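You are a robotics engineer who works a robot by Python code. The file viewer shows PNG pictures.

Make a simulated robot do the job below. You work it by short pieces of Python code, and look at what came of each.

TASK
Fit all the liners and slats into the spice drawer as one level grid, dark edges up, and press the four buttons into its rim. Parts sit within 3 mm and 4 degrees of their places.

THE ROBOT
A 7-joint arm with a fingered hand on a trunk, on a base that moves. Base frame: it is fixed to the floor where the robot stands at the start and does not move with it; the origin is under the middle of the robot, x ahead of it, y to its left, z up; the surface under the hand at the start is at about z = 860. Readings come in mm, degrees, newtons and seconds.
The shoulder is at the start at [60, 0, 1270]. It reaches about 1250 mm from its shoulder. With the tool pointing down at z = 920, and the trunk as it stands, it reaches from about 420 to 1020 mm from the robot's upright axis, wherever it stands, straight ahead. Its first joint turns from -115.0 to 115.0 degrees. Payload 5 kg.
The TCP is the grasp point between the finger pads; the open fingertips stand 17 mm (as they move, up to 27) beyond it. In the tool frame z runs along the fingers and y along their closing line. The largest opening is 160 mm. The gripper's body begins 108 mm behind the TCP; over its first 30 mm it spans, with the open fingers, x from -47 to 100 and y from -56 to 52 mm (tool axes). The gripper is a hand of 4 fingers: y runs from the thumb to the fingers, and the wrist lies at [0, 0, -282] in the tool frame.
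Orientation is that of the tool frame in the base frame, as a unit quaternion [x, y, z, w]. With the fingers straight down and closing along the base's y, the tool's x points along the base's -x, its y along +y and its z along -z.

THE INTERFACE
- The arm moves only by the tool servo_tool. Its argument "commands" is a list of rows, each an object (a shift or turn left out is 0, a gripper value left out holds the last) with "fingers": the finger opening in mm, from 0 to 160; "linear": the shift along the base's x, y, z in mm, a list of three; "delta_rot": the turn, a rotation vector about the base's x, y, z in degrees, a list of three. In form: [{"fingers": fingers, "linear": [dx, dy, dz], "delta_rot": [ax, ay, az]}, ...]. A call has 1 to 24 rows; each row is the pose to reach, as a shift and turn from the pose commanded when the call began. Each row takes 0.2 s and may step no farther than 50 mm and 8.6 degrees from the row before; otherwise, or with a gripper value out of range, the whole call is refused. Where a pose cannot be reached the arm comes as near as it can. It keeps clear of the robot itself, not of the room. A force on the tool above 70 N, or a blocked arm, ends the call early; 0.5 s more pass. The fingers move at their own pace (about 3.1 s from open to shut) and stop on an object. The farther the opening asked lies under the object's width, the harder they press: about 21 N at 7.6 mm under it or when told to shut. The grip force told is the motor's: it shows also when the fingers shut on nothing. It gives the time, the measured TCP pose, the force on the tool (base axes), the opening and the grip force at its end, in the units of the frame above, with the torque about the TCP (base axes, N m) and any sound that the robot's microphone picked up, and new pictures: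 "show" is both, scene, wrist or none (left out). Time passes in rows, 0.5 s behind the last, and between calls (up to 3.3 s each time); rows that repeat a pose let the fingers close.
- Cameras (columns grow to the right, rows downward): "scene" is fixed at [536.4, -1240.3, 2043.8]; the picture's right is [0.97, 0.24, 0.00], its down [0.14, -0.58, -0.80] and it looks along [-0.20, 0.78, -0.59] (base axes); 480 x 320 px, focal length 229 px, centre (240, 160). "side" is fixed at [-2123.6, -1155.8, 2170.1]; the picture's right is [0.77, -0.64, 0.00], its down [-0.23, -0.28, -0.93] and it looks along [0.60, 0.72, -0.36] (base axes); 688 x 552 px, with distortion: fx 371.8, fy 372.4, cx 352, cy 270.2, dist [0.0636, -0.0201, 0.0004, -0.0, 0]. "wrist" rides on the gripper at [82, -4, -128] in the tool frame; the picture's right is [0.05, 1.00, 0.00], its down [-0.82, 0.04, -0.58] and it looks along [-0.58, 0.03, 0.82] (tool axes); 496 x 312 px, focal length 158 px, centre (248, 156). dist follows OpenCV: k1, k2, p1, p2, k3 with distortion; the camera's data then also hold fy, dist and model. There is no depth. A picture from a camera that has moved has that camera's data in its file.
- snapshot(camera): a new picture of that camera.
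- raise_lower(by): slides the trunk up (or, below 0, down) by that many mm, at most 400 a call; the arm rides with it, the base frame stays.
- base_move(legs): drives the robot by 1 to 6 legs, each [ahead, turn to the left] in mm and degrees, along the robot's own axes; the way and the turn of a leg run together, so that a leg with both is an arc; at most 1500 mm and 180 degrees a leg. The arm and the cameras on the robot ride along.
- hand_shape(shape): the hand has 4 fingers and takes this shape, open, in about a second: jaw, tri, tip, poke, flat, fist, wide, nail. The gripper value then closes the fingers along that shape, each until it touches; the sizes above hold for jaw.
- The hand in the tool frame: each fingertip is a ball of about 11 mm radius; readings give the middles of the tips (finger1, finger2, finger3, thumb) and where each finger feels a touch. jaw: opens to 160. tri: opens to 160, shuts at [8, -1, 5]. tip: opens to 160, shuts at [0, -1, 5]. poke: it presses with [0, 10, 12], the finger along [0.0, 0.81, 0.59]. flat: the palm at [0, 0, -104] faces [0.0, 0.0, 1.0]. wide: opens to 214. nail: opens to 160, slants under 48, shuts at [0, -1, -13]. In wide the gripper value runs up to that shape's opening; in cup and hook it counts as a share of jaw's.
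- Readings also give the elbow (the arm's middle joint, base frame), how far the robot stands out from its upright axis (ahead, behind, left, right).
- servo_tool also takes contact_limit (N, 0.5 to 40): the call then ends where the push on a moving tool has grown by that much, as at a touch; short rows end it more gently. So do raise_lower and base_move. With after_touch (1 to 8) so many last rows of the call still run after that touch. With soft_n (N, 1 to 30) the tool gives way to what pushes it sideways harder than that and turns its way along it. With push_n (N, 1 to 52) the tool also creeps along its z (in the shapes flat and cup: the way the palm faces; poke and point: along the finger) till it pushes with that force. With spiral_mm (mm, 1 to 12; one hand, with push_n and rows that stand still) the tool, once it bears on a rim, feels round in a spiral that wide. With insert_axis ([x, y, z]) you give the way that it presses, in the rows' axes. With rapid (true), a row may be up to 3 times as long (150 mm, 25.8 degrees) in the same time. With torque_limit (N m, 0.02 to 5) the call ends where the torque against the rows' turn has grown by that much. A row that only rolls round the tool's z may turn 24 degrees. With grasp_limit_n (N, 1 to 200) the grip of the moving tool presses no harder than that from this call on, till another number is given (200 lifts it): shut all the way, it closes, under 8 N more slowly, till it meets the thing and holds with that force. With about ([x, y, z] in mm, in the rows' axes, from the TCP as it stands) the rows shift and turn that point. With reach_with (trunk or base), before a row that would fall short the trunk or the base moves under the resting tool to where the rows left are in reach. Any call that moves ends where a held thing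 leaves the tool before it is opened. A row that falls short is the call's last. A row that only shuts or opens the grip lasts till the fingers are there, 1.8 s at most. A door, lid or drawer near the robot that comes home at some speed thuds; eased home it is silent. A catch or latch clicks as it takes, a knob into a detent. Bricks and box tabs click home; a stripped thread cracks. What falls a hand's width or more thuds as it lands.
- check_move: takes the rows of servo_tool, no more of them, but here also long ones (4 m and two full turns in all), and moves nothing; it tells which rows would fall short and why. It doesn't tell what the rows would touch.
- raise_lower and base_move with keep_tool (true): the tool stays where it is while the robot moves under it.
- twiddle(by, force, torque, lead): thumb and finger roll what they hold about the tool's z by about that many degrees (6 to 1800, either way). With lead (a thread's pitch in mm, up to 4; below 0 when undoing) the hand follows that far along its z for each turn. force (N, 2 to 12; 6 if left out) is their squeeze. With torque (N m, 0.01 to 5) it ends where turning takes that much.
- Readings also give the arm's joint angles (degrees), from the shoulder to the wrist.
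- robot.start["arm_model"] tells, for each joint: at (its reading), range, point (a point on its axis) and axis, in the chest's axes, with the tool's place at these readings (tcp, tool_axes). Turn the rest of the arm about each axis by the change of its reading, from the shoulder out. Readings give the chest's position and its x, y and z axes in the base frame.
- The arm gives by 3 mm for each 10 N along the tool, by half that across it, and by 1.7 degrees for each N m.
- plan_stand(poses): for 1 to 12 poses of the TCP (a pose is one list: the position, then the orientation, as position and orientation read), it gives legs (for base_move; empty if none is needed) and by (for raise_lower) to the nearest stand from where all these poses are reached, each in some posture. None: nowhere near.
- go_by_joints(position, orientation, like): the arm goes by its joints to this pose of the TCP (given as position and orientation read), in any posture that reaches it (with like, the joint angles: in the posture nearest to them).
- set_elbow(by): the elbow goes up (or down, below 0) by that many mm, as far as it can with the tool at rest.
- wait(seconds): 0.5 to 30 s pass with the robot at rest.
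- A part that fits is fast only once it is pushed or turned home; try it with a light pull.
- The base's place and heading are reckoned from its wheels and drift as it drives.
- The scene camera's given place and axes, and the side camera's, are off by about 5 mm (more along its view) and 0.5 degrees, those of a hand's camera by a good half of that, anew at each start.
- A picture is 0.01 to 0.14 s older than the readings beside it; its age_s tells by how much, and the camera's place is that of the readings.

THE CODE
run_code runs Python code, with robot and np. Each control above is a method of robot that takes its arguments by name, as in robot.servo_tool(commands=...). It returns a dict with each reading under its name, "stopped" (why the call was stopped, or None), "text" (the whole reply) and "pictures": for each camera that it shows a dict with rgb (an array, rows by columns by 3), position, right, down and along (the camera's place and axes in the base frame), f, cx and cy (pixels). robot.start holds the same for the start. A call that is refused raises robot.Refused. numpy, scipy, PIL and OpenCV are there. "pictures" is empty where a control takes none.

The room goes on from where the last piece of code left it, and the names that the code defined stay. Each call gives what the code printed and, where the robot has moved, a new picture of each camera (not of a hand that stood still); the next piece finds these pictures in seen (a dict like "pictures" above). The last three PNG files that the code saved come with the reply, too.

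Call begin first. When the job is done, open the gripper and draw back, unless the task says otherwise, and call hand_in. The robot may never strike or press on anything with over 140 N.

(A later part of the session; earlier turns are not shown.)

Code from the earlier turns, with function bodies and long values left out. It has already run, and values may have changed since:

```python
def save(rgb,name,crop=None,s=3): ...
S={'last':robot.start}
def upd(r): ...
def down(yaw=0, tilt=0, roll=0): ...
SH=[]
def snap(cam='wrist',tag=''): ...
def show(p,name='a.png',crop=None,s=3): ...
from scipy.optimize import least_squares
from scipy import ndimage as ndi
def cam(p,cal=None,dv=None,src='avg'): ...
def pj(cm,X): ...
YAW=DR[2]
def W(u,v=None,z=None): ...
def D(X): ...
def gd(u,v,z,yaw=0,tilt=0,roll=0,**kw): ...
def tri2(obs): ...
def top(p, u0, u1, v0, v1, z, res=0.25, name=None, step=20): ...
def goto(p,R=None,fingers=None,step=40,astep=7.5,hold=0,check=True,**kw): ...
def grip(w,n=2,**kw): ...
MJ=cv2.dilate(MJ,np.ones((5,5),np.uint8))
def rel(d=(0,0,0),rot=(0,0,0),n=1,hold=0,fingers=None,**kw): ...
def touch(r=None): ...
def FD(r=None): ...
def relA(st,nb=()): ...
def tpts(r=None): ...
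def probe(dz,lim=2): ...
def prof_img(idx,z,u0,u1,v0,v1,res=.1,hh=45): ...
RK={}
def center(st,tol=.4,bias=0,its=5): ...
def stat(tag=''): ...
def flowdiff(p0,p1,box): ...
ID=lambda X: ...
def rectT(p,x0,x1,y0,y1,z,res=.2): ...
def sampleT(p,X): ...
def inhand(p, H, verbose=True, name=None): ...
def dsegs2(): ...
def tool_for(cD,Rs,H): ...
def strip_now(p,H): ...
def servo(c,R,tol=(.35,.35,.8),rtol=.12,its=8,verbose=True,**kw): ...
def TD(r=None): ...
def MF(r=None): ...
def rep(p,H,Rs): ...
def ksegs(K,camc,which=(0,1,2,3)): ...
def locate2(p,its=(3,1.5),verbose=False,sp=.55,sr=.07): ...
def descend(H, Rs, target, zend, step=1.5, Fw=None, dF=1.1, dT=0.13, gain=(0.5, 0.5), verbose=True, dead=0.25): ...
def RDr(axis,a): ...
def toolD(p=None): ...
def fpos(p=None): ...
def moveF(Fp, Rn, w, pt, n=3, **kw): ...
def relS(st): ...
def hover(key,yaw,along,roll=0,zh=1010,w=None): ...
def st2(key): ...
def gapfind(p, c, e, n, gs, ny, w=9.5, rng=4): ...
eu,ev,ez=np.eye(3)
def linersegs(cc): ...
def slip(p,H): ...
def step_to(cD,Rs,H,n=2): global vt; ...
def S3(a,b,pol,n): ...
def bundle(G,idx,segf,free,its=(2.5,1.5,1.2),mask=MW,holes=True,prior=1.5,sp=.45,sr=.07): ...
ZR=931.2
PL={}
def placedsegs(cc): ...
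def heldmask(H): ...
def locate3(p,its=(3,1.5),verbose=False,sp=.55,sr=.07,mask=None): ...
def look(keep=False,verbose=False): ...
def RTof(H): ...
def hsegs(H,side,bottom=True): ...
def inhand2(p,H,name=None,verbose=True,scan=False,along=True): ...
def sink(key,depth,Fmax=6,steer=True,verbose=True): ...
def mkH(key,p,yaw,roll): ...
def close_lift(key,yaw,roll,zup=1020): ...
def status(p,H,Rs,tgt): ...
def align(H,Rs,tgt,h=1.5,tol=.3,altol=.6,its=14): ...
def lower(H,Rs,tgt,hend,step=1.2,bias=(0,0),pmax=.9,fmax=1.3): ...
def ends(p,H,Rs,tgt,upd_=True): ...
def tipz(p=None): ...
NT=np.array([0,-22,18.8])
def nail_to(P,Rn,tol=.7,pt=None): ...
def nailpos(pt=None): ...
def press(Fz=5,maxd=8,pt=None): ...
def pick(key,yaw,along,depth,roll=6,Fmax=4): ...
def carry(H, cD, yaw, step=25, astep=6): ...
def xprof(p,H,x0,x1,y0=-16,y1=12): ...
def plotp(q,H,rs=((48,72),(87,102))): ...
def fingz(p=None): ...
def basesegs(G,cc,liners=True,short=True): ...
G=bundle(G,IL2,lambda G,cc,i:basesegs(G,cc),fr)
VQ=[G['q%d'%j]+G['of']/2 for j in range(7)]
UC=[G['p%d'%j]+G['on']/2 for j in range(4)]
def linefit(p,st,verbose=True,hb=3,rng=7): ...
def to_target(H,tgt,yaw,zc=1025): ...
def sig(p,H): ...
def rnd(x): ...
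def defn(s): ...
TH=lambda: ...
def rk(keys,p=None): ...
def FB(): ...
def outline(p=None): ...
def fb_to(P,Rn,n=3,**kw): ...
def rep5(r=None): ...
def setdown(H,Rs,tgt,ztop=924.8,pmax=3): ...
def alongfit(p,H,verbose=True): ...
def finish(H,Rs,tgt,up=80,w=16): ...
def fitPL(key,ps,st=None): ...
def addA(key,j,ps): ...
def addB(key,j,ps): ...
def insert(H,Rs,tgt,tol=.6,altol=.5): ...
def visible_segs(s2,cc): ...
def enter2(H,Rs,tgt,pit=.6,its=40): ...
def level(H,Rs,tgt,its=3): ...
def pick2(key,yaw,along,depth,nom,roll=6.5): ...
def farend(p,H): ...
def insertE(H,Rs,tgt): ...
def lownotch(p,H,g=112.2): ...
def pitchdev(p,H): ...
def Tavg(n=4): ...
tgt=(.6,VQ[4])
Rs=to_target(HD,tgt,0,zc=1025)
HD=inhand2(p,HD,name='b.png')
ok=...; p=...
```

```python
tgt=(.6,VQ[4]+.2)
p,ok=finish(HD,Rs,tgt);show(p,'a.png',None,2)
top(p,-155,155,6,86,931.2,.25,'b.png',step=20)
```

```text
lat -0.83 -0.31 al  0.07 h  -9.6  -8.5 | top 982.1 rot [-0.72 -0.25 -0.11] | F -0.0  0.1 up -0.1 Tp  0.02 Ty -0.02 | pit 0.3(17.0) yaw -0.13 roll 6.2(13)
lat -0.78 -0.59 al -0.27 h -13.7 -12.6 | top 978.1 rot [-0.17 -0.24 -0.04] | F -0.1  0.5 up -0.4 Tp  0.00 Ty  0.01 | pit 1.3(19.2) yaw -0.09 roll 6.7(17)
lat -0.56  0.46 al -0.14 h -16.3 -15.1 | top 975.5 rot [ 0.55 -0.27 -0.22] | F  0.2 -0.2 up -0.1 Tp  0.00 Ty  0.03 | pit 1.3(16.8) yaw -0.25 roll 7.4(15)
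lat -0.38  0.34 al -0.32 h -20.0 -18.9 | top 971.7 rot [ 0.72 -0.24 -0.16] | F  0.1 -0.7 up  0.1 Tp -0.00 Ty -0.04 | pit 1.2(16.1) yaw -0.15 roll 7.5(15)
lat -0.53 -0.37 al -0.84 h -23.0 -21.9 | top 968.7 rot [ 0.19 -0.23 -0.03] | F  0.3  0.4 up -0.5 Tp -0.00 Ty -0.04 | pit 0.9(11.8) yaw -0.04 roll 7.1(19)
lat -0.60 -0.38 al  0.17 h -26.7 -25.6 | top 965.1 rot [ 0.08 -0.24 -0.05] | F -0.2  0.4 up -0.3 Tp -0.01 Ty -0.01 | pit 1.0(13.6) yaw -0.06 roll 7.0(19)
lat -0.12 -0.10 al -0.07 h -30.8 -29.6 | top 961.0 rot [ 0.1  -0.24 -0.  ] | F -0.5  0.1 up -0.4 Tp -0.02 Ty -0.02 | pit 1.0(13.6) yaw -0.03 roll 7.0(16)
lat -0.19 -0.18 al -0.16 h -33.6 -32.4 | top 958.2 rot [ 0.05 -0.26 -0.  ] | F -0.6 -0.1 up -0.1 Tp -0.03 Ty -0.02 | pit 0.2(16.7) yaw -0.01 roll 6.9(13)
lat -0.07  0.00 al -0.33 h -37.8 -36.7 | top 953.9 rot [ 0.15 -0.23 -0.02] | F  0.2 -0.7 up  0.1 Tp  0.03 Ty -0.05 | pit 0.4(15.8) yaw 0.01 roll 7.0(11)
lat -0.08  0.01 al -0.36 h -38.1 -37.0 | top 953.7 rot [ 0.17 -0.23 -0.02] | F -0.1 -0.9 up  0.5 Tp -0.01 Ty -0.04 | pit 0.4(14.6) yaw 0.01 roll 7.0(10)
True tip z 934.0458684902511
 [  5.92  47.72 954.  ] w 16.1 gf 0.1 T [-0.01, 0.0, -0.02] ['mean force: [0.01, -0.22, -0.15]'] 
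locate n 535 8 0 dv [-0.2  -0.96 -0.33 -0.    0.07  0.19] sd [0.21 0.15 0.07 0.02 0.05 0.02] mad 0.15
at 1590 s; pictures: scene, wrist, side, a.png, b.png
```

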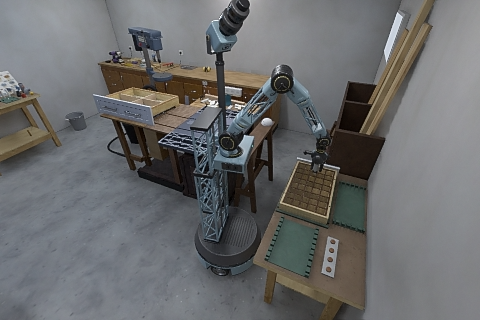

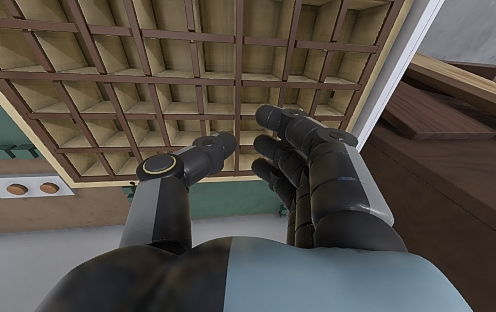

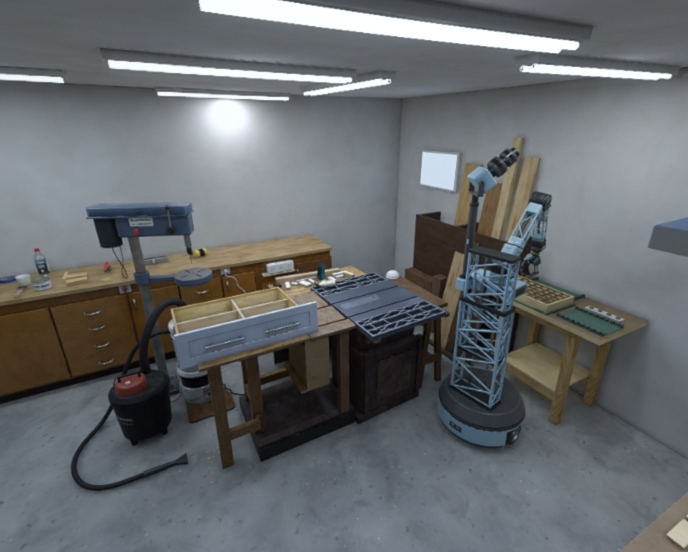

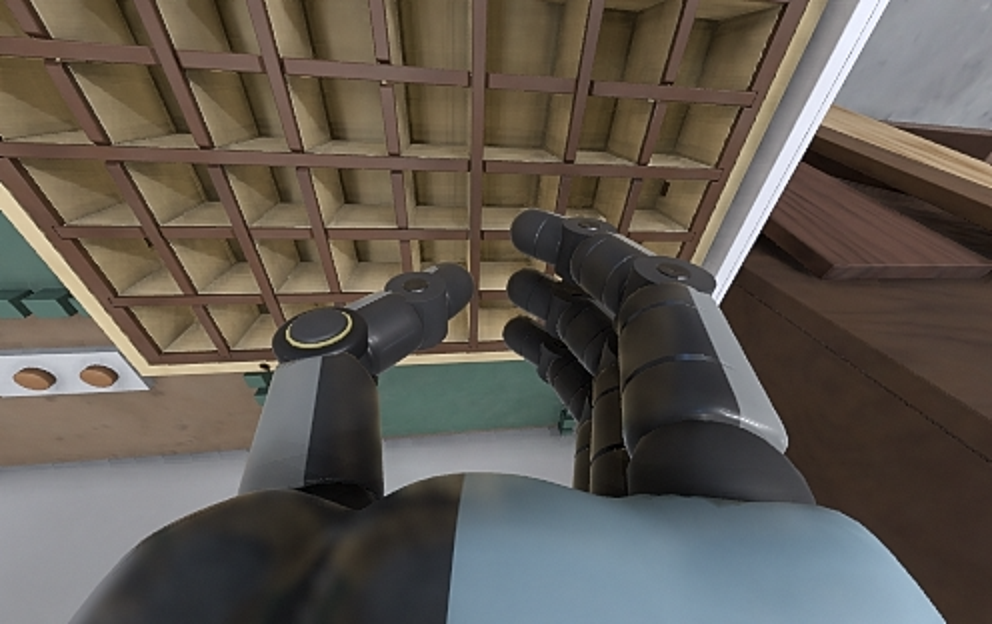

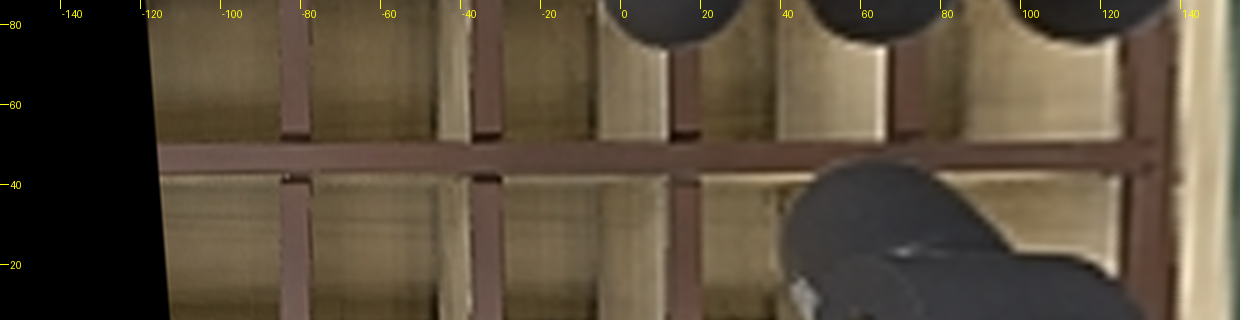

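```python
addA('A1',4,[p])
grip(14,3);Rp=RDr(eu,8)*down(YAW);S['yaw']=YAW
def probeZ(u,v,Fz=4):
    goto(W(u,v,950)-Rp.apply(NT),Rp,step=30)
    nail_to([u,v,936],Rp);r=rel((0,0,-8),n=10,contact_limit=2)
    for k in range(6):
        rel((0,0,-.5),hold=2)
        if MF()[2]>Fz: break
    c,R=toolD();t=[(c+R@np.array(x)).round(1).tolist() for x in tpts() if x];print((u,v),t,MF().round(1));rel((0,0,18),n=3)
for uv in [(-108,46.4),(104,46.4),(-33,195),(-33,-203)]: probeZ(*uv)
```

```text
A1 offset 0.27 angle 0.25 n [38] mad 0.14
(-108, 46.4) [[-108.9, 47.4, 932.1]] [-0.4  0.2  5.8]
(104, 46.4) [[101.9, 46.4, 931.8]] [-0.9 -0.7  6.1]
(-33, 195) [[-34.2, 195.8, 931.6]] [ 0.3 -0.6  4.3]
(-33, -203) [[-33.7, -204.1, 933.2]] [-0.3 -0.1  5.6]
at 1631 s; pictures: scene, wrist, side
```

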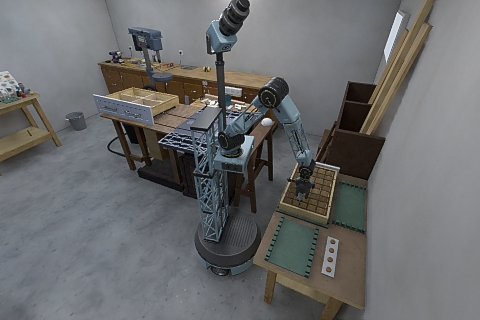

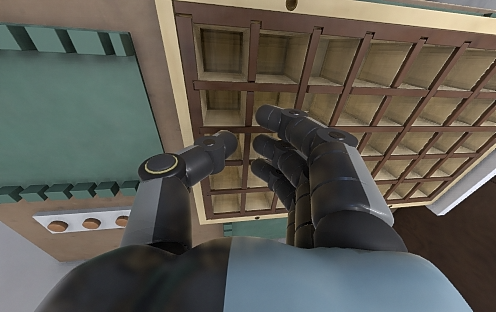

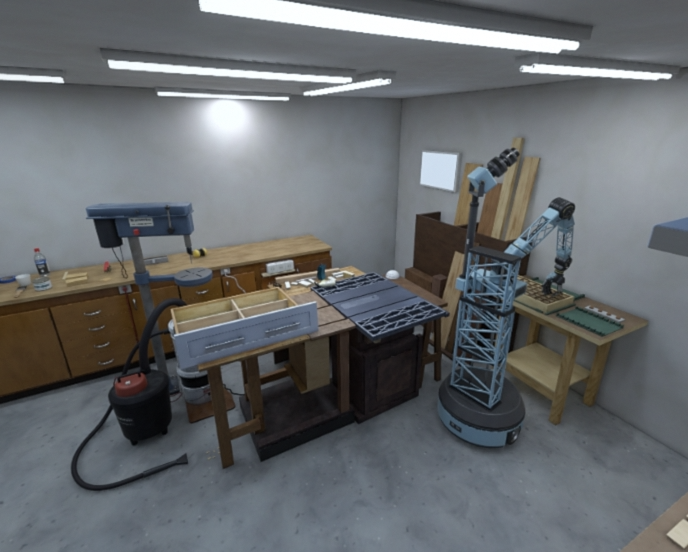

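```python
def probeZ(u,v,Fz=4):
    goto(W(u,v,948)-Rp.apply(NT),Rp,step=30)
    nail_to([u,v,935],Rp,tol=.9);r=rel((0,0,-6),n=8,contact_limit=2)
    for k in range(6):
        rel((0,0,-.5),hold=2)
        if MF()[2]>Fz: break
    c,R=toolD();t=[(c+R@np.array(x)).round(1).tolist() for x in tpts() if x];print((u,v),'nail',(c+R@NT).round(1),t,MF().round(1));rel((0,0,16),n=3)
for uv in [(-33,-203),(17,-203),(-81,-203),(73,-203),(-8,-233.5),(-8,-246)]: probeZ(*uv)
```

```text
(-33, -203) nail [ -32.3 -202.7  932.4] [[-33.8, -202.6, 931.8]] [-0.  -0.2  6.5]
(17, -203) nail [  17.9 -204.   932. ] [[16.1, -203.8, 931.7]] [ 0.2 -0.5  6. ]
(-81, -203) nail [ -81.1 -202.6  932. ] [[-80.6, -202.4, 932.9]] [ 1.  -0.9  5.2]
(73, -203) nail [  72.9 -204.4  932.3] [[74.6, -204.0, 932.1]] [-0.3 -0.7  5.4]
(-8, -233.5) nail [  -6.5 -234.2  931.8] [[-7.9, -233.1, 932.3]] [-0.4  0.3  5.8]
(-8, -246) nail [  -9.2 -246.4  932.3] [[-6.5, -246.7, 932.9]] [-1.  -0.6  5.1]
at 1680 s; pictures: scene, wrist, side
```

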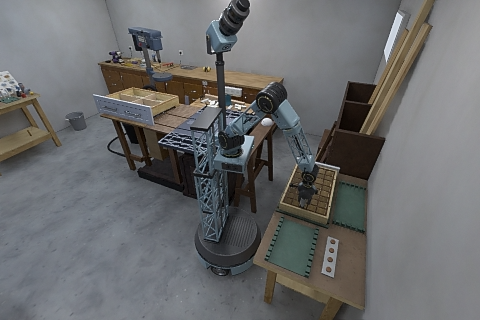

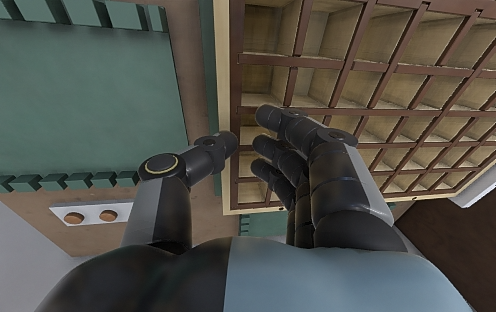

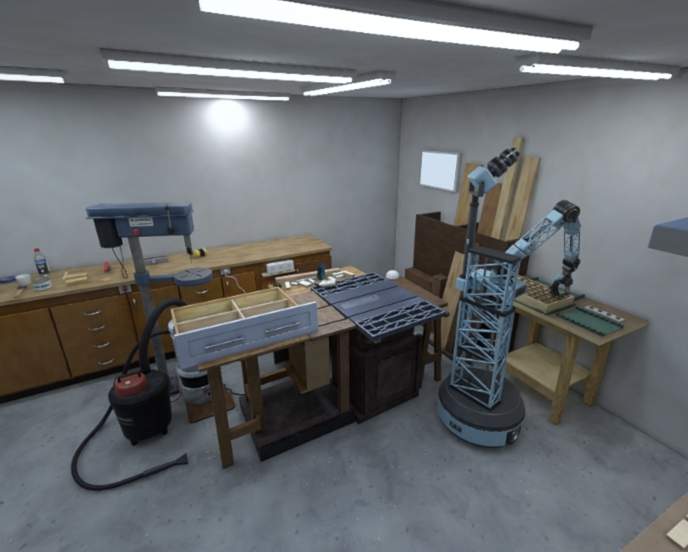

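```python
rel((0,0,50),n=3);upd(robot.set_elbow(by=100))
grip(70,3)
VB=[]
gd(205,-390,1000,0,hold=2);VB.append(look(True,True));show(VB[-1],'a.png',None,2)
gd(250,-480,940,0,hold=2);VB.append(look(True,True));show(VB[-1],'b.png',None,2)
gd(205,-440,950,-90,hold=2);VB.append(look(True,True));show(VB[-1],'c.png',None,2)
print(S['last']['joint angles'])
```

```text
locate n 98 0 1 dv [-0.51 -1.01  0.69  0.15  0.02  0.01] sd [0.37 0.47 1.06 0.17 0.07 0.05] mad 0.13
locate n 0 0 0 dv [0. 0. 0. 0. 0. 0.] sd [0.55 0.55 0.55 0.07 0.07 0.07] mad 0.00
locate n 0 0 0 dv [0. 0. 0. 0. 0. 0.] sd [0.55 0.55 0.55 0.07 0.07 0.07] mad 0.00
[25.8, 56.1, -11.1, 77.0, 12.7, 48.0, -29.3]
at 1690 s; pictures: scene, wrist, side, a.png, b.png, c.png
```

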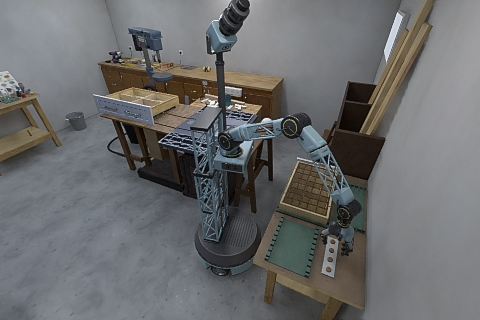

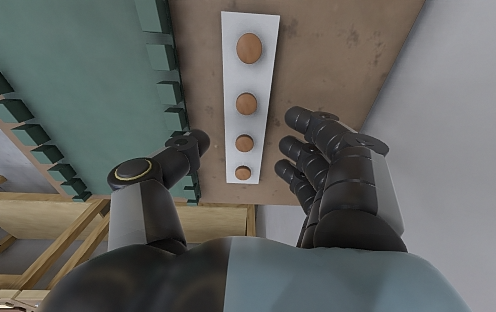

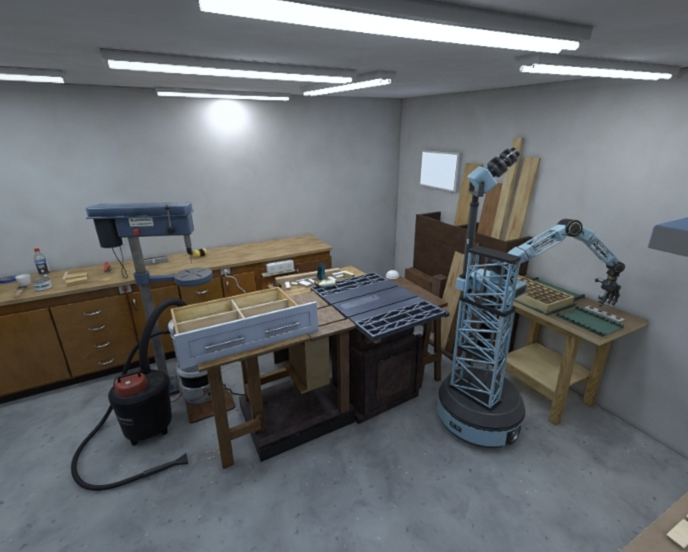

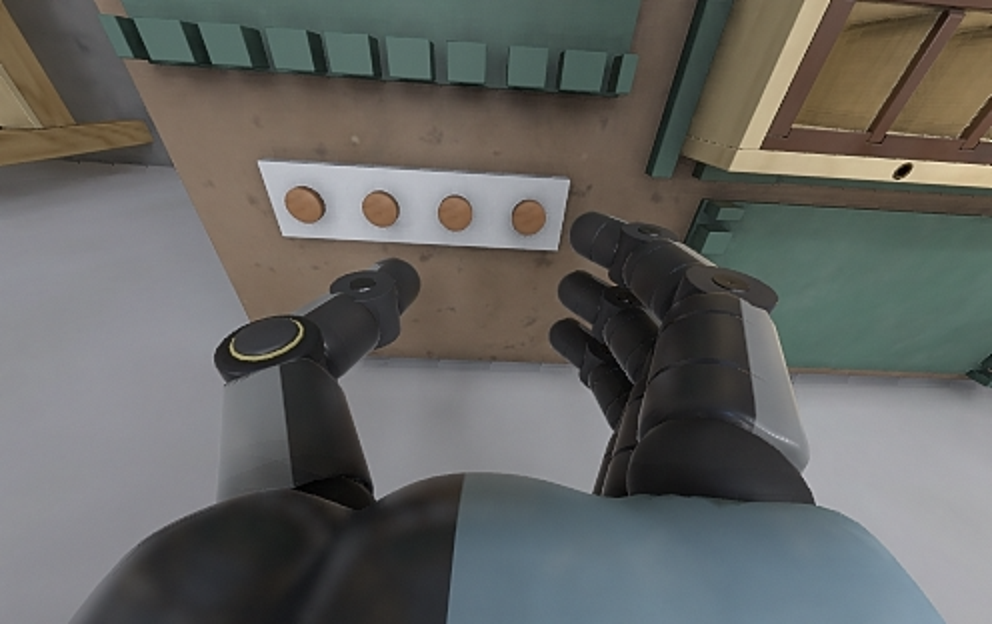

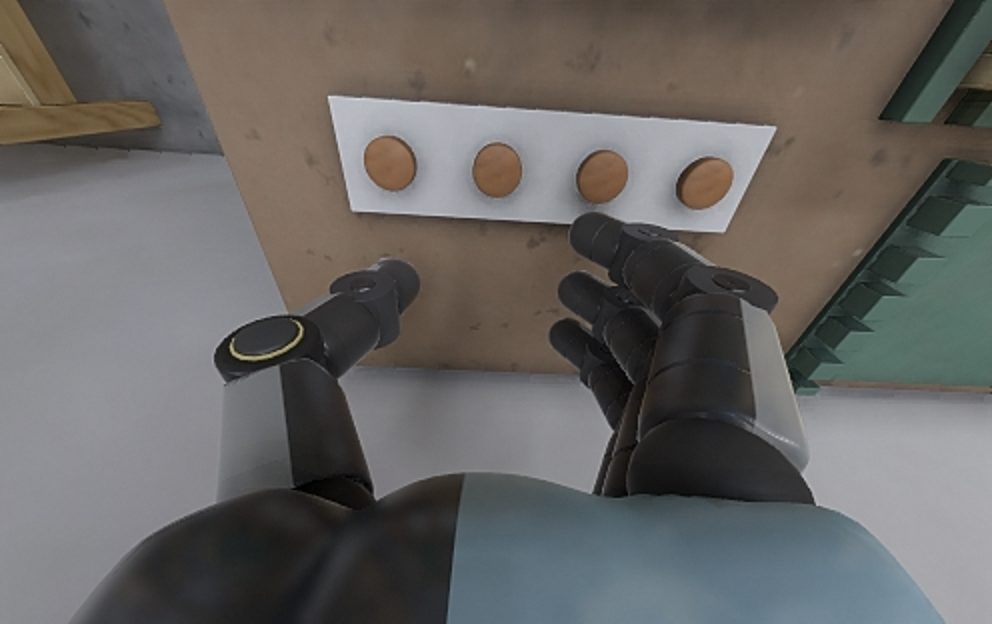

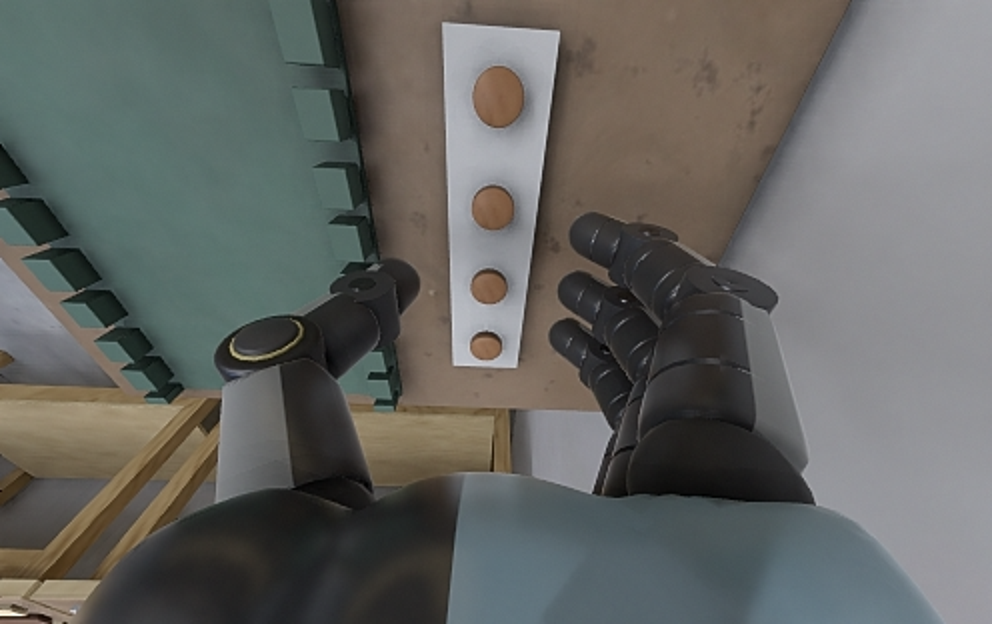

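```python
def orange(p):
    a=p['rgb'].astype(float);return (a[...,0]-a[...,2])/(a.sum(2)+1)
def circfit(ps,c0,r0=13.5,h0=6.5,free=(0,1,2,3,4),verbose=True):
    # silhouette of an upright disc: top circle on the far side, bottom circle on the near side
    x=np.array([*c0,r0,h0],float);th=np.radians(np.arange(0,360,6))
    def pts(x,p):
        cc=D(cam(p)[1]);n=np.c_[np.cos(th),np.sin(th),0*th];P=x[:3]+n*x[3];near=((cc-P)*n).sum(1)>0
        P=P-np.outer(near,ez)*x[4];return pj(cam(p),W(P)),pj(cam(p),W(P+n))
    for w in (4,2,1.5):
        obs=[]
        for p in ps:
            uv,u2=pts(x,p);t=np.roll(uv,-1,0)-np.roll(uv,1,0);nn=np.c_[t[:,1],-t[:,0]];nn/=np.linalg.norm(nn,axis=1,keepdims=True);nn*=np.sign(((u2-uv)*nn).sum(1))[:,None]
            o=np.arange(-w-1,w+1.01,.1);Q=uv[:,None]+nn[:,None]*o[None,:,None];b=p['rgb'][...,2].astype(float)
            pr=ndi.map_coordinates(b,[Q[...,1],Q[...,0]],order=1);d=ndi.gaussian_filter1d(pr,4,axis=1,order=1)*10;k=d[:,10:-10].argmax(1)+10
            ok=(d[np.arange(len(k)),k]>15)&(MJ[uv[:,1].astype(int).clip(0,311),uv[:,0].astype(int).clip(0,495)]==0)
            obs.append((uv+nn*o[k][:,None],nn,ok))
        fr=list(free)
        def f(y):
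            z=x.copy();z[fr]=y;return np.concatenate([((pts(z,p)[0]-q)*nn).sum(1)[ok] for p,(q,nn,ok) in zip(ps,obs)])/.3
        s=least_squares(f,x[fr],loss='soft_l1');x[fr]=s.x
    if verbose: print(x.round(2),'mad %.2f'%(np.median(np.abs(s.fun))*.3),[int(o[2].sum()) for o in obs])
    return x
BT=[]
for (a,b,c) in [((529,217),(705,183),(498,97)),((455,213),(602,177),(493,208)),((380,209),(497,170),(488,287)),((304,204),(389,163),(486,346))]:
    X,er=tri2([(q,u/2-.25,v/2-.25) for q,(u,v) in zip(VB,(a,b,c))]);print(X.round(1),er);BT.append(circfit(VB,X+[0,0,3]))
for cs in [((570,178),(776,126),(443,22)),((558,250),(724,232),(560,30)),((258,160),(328,96),(453,365)),((283,236),(352,211),(517,367))]:
    print('tray',tri2([(q,u/2-.25,v/2-.25) for q,(u,v) in zip(VB,cs)]))
gd(205,-440,1000,-90);gd(290,-440,900,-90,roll=0,hold=2,step=20);q=look(True);show(q,'a.png',None,2);VB.append(q)
```

```text
[ 205.8 -359.2  875.6] [1.14 0.67 0.79]
[ 206.49 -359.92  879.83   13.85    7.18] mad 0.10 [10, 60, 60]
[ 206.1 -419.7  875.3] [1.33 0.81 0.76]
[ 206.38 -419.7   878.66   13.87    6.66] mad 0.30 [60, 60, 41]
[ 205.8 -480.2  875. ] [1.07 0.77 0.33]
[ 206.25 -479.89  879.     13.94    7.74] mad 0.31 [60, 60, 3]
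[ 206.4 -542.5  871.6] [1.08 0.82 0.4 ]
[ 206.61 -540.68  876.79   14.05    6.5 ] mad 0.20 [60, 60, 35]
tray (array([ 175.87, -329.3 ,  868.1 ]), array([1.63, 1.06, 1.12]))
tray (array([ 236.03, -329.21,  869.57]), array([1.02, 0.63, 0.65]))
tray (array([ 176.17, -571.45,  866.96]), array([1.04, 0.76, 0.68]))
tray (array([ 237.18, -571.48,  867.1 ]), array([1.08, 0.88, 0.23]))
at 1692 s; pictures: scene, wrist, side, a.png
```

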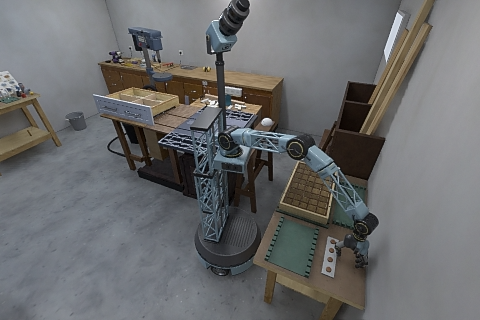

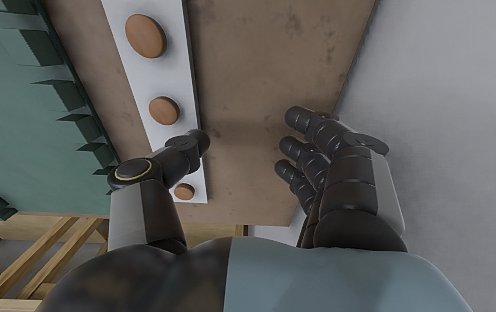

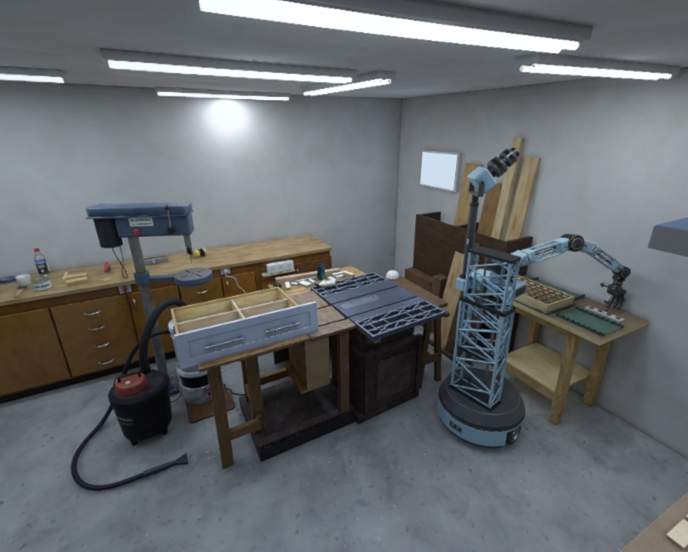

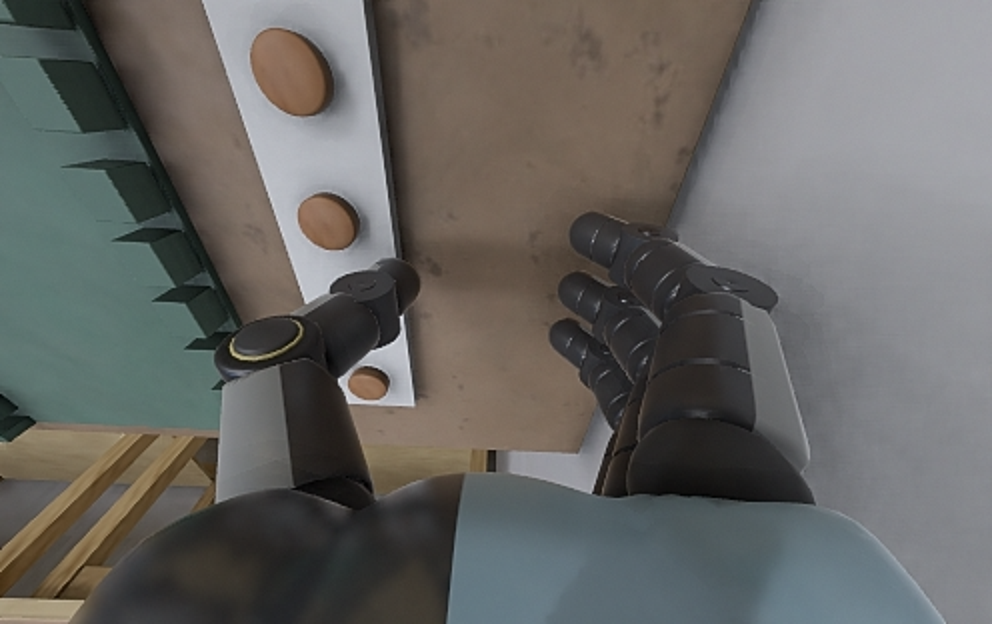

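```python
p=snap();show(p,'a.png',s=3)
show(snap('scene'),'b.png',s=3)
print(S['last']['text'])
```

```text
    s2=visible_segs(s2,cc)
    m=heldmask(S['H']) if mask is None else mask
    for Wd in its:
        cm=cam(p,None,dv);E=find_edges(p,cm,s1,Wd,m,ds=6);E2=find_edges(p,cm,s2,min(Wd,1.8),m,ds=4,ming=5) if s2 else []
        hs_=[]
        for j in range(4):
            if j in S.get('filled',[]): continue
            X=W(G['hu%d'%j],G['hv%d'%j],G['z']);uv=pj(cm,X)[0]
            if np.isfinite(uv).all() and 8<uv[0]<488 and 8<uv[1]<304 and not m[int(uv[1])-3:int(uv[1])+4,int(uv[0])-3:int(uv[0])+4].any():
                b=blob(p['rgb'],*uv,rad=5,frac=.45)
                if b and b[0]<Wd: hs_.append((X,b[1]))
t: 1692.3
position: [937.8, -451.2, 900.1]
orientation: [0.77, 0.637, -0.002, -0.002]
contact_force: [-0.2, 0.3, 0.8]
mean force: [0.34, -0.16, 0.39]
ft_torque: [0.02, -0.01, -0.01]
grip_width: 69.3
grasp_force: 0.0
shape: jaw
fingertips: [[29.7, 45.4, 6.8], [0.2, 45.0, 7.6], [-30.3, 44.9, 6.7], [-0.2, -47.9, 4.5]]
joint angles: [25.7, 69.4, -10.7, 55.3, 11.8, 56.6, -25.4]
elbow: [607.5, -217.1, 1401.1]
joints allow a turn about the tool's z of: [220.0, -170.0]
trunk travel left (down, up): [-621.0, 369.0]
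robot x, y, heading: [116.0, 0.4, -0.1]
stands out: [913.0, 310.0, 350.0, 515.0]
chest position: [118.5, 1.0, 1267.0]
chest axes: [[1.0, -0.0017, 0.0001], [0.0017, 1.0, 0.0], [-0.0001, 0.0, 1.0]]
at 1692 s; pictures: a.png, b.png
```

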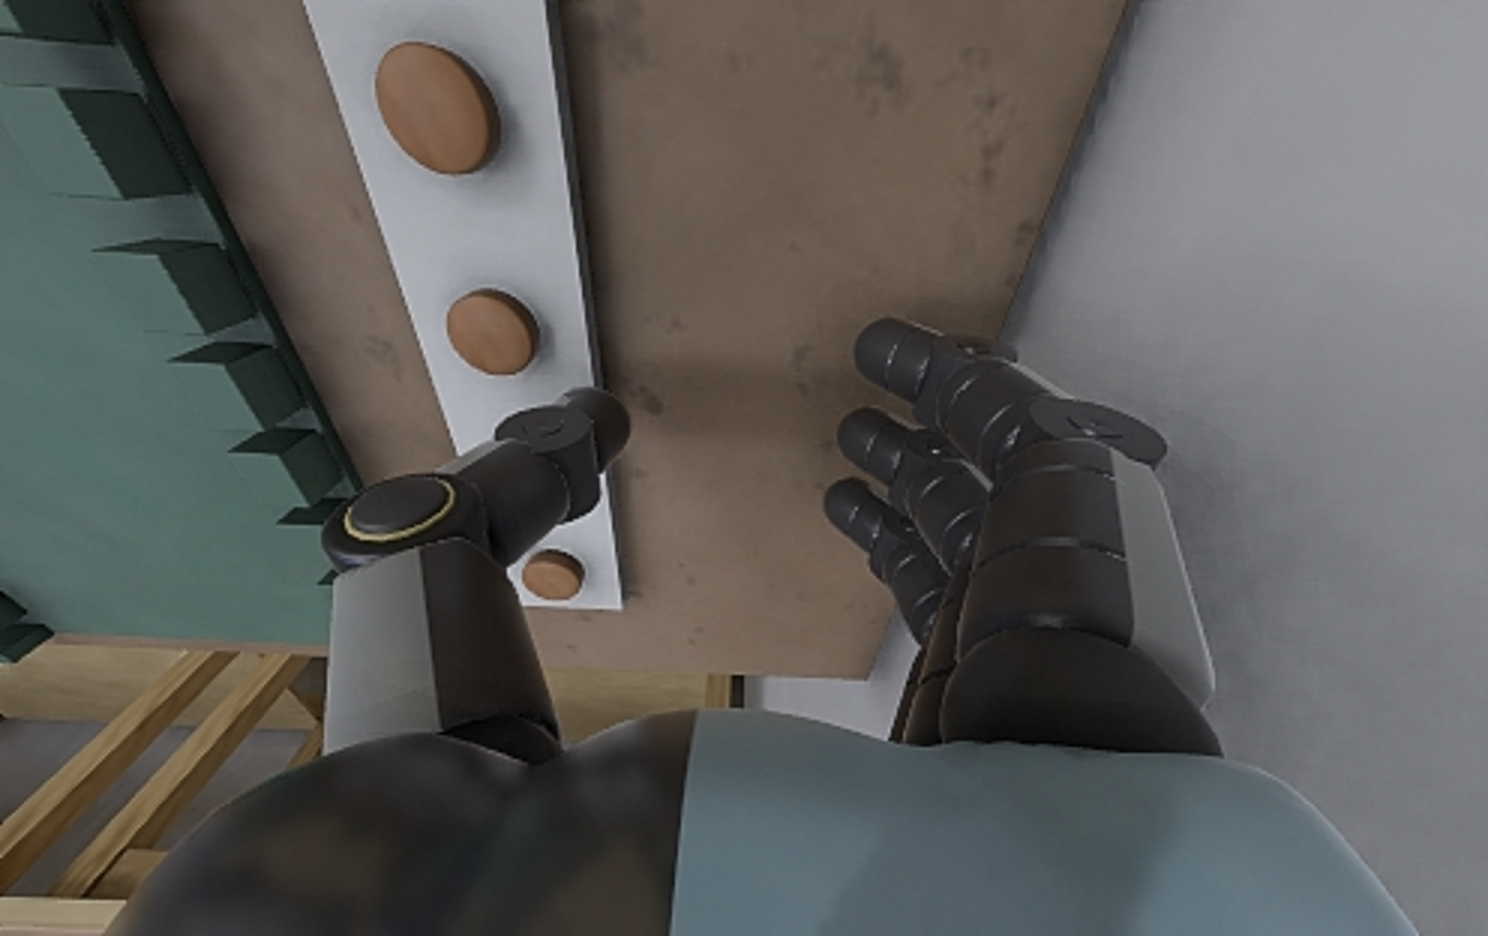

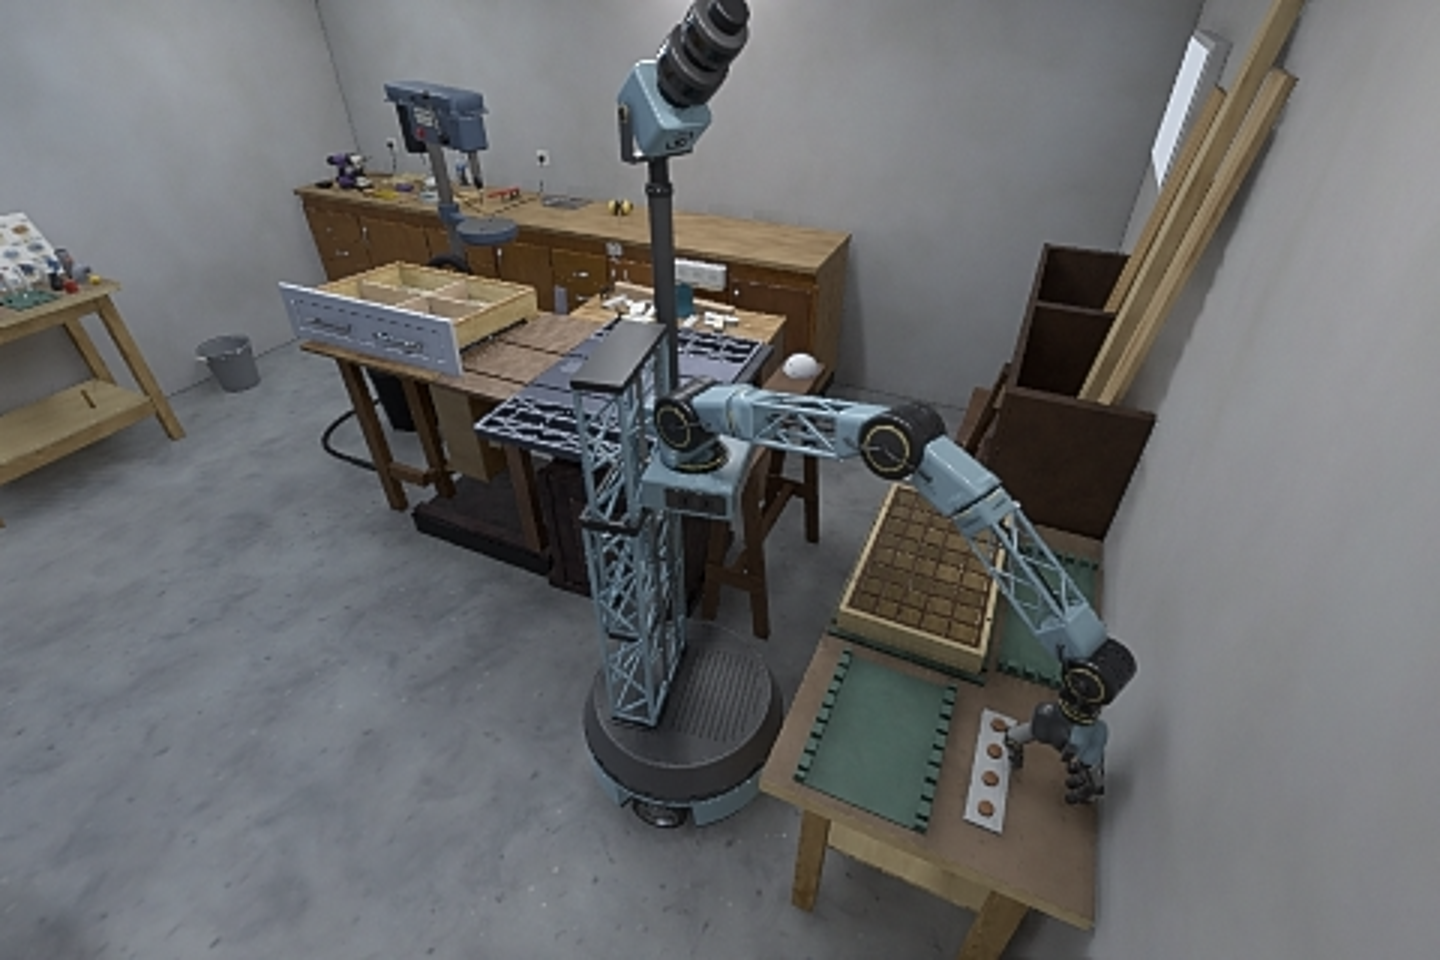

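```python
rel((-20,0,40),n=3)
gd(190,-440,990,-90)
upd(robot.hand_shape(shape='nail'));print(S['last']['text'])
ims=[];NP={}
for w in (48,38,28):
    grip(w,4);r=S['last'];p=snap();NP[w]=p;print(w,r['grip_width'],r['fingertips']);ims.append(p['rgb'])
save(np.vstack(ims),'a.png',s=2)
```

```text
t: 1695.3
position: [841.3, -430.3, 990.2]
orientation: [0.773, 0.634, -0.001, 0.0]
contact_force: [-0.3, -0.6, 0.3]
ft_torque: [0.02, 0.02, 0.01]
grip_width: 159.8
grasp_force: 0.0
shape: nail
fingertips: [[30.4, 119.1, -9.9], [0.5, 89.2, 7.1], [-30.6, 118.4, -9.8], [0.1, -91.0, 5.2]]
joint angles: [25.5, 52.0, -11.7, 80.3, 12.1, 49.0, -29.7]
elbow: [550.1, -189.1, 1538.6]
trunk travel left (down, up): [-621.0, 369.0]
robot x, y, heading: [116.0, 0.4, -0.1]
stands out: [863.0, 310.0, 350.0, 495.0]
chest position: [118.8, -1.1, 1268.3]
chest axes: [[1.0, -0.0017, -0.0001], [0.0017, 1.0, 0.0001], [0.0001, -0.0001, 1.0]]
48 48.6 [[30.0, 125.0, -15.4], [0.4, 35.1, -12.6], [-30.3, 124.7, -14.9], [-0.7, -37.0, -14.0]]
38 37.6 [[30.0, 125.0, -15.4], [-0.3, 30.1, -12.0], [-30.3, 124.7, -14.9], [-0.6, -31.7, -13.9]]
28 26.8 [[30.4, 124.8, -15.6], [0.8, 24.6, -11.6], [-29.8, 123.1, -13.8], [-0.4, -27.9, -14.5]]
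at 1702 s; pictures: scene, wrist, side, a.png
```

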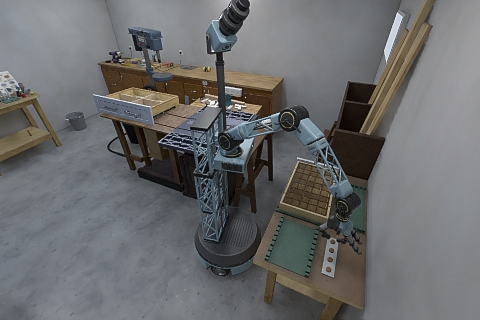

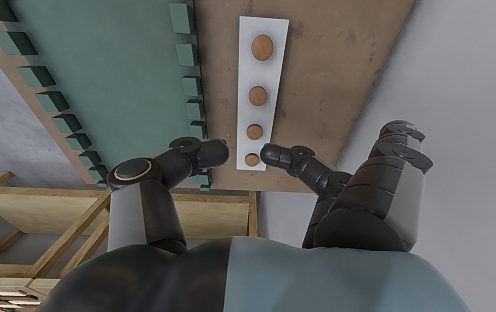

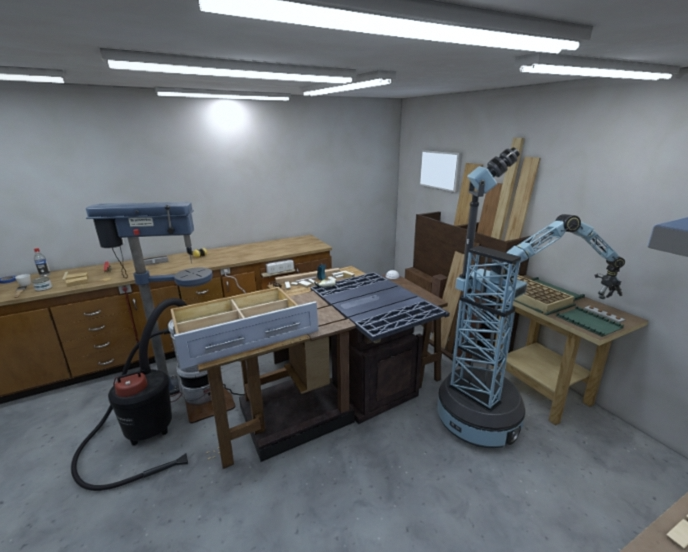

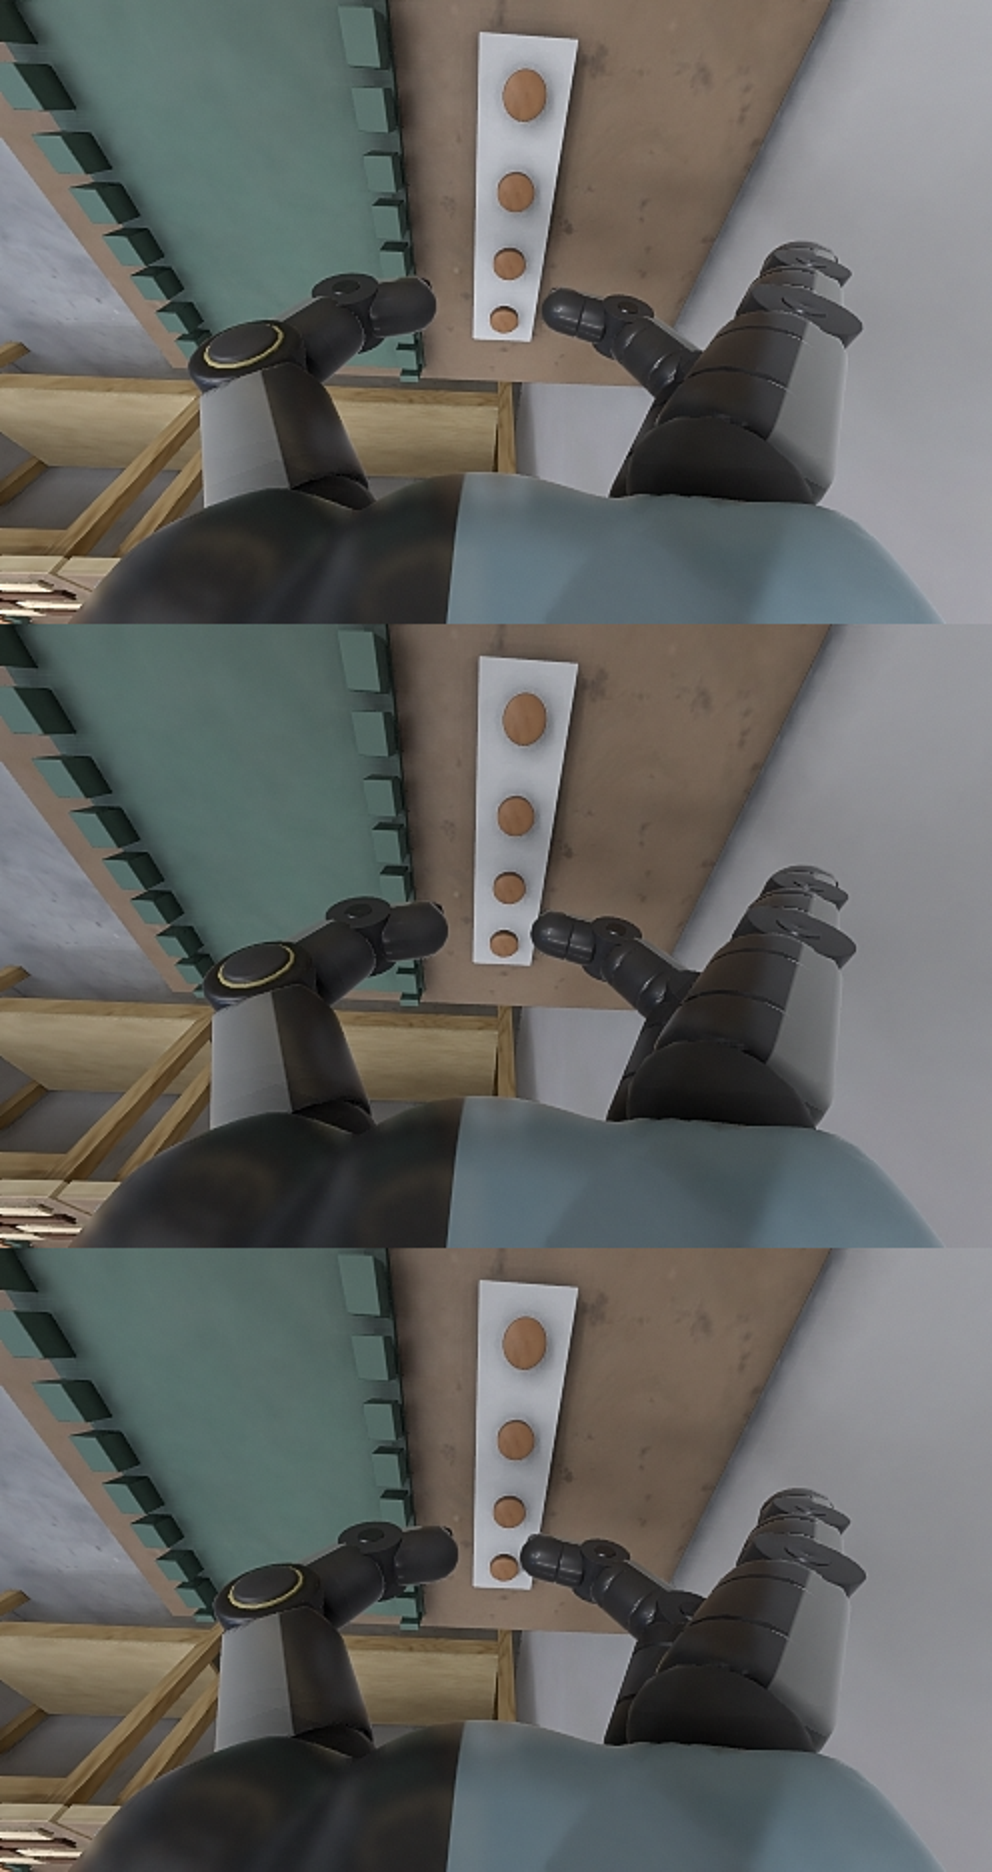

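```python
grip(38,3);p=snap();NP[38]=p
show(p,'a.png',crop=(170,110,330,190),s=9)
for b in BT:
    try: circfit([p],b[:3],13.9,7,free=(0,1))
    except Exception as e: print(e)
print(S['last']['fingertips'])
print([ (k,np.round(v,2)) for k,v in G.items()])
```

```text
[ 205.52 -359.95  879.83   13.9     7.  ] mad 0.09 [60]
[ 205.71 -420.11  878.66   13.9     7.  ] mad 0.10 [46]
numpy/_core/fromnumeric.py:3860: RuntimeWarning: Mean of empty slice.
  return _methods._mean(a, axis=axis, dtype=dtype,
numpy/_core/_methods.py:144: RuntimeWarning: invalid value encountered in scalar divide
  ret = ret.dtype.type(ret / rcount)
[ 206.25 -479.89  879.     13.9     7.  ] mad nan [0]
[ 206.61 -540.68  876.79   13.9     7.  ] mad nan [0]
[[30.4, 124.8, -15.6], [0.1, 28.6, -11.0], [-29.8, 123.1, -13.8], [-0.6, -31.6, -14.2]]
[('a', np.float64(139.8)), ('bs', np.float64(-239.57)), ('bn', np.float64(239.84)), ('t', np.float64(12.01)), ('z', np.float64(931.63)), ('zl', np.float64(930.84)), ('un', np.float64(-127.85)), ('uf', np.float64(128.21)), ('hb', np.float64(3.96)), ('gw', np.float64(9.21)), ('of', np.float64(0.28)), ('rs', np.float64(-226.66)), ('rn', np.float64(226.83)), ('q0', np.float64(-175.74)), ('q1', np.float64(-119.81)), ('q2', np.float64(-67.86)), ('q3', np.float64(-7.9)), ('q4', np.float64(46.08)), ('q5', np.float64(112.07)), ('q6', np.float64(167.88)), ('hu0', np.float64(-145.78)), ('hv0', np.float64(-147.75)), ('hu1', np.float64(-145.76)), ('hv1', np.float64(140.29)), ('hu2', np.float64(146.19)), ('hv2', np.float64(-147.74)), ('hu3', np.float64(146.2)), ('hv3', np.float64(140.16)), ('pi', np.float64(252.25)), ('po', np.float64(270.14)), ('pz', np.float64(951.55)), ('vs', np.float64(-227.21)), ('vn', np.float64(227.75)), ('os', np.float64(0.0)), ('on', np.float64(0.22)),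 ('p0', np.float64(-81.14)), ('p1', np.float64(-33.17)), ('p2', np.float64(16.7)), ('p3', np.float64(72.7))]
at 1703 s; pictures: scene, wrist, side, a.png
```

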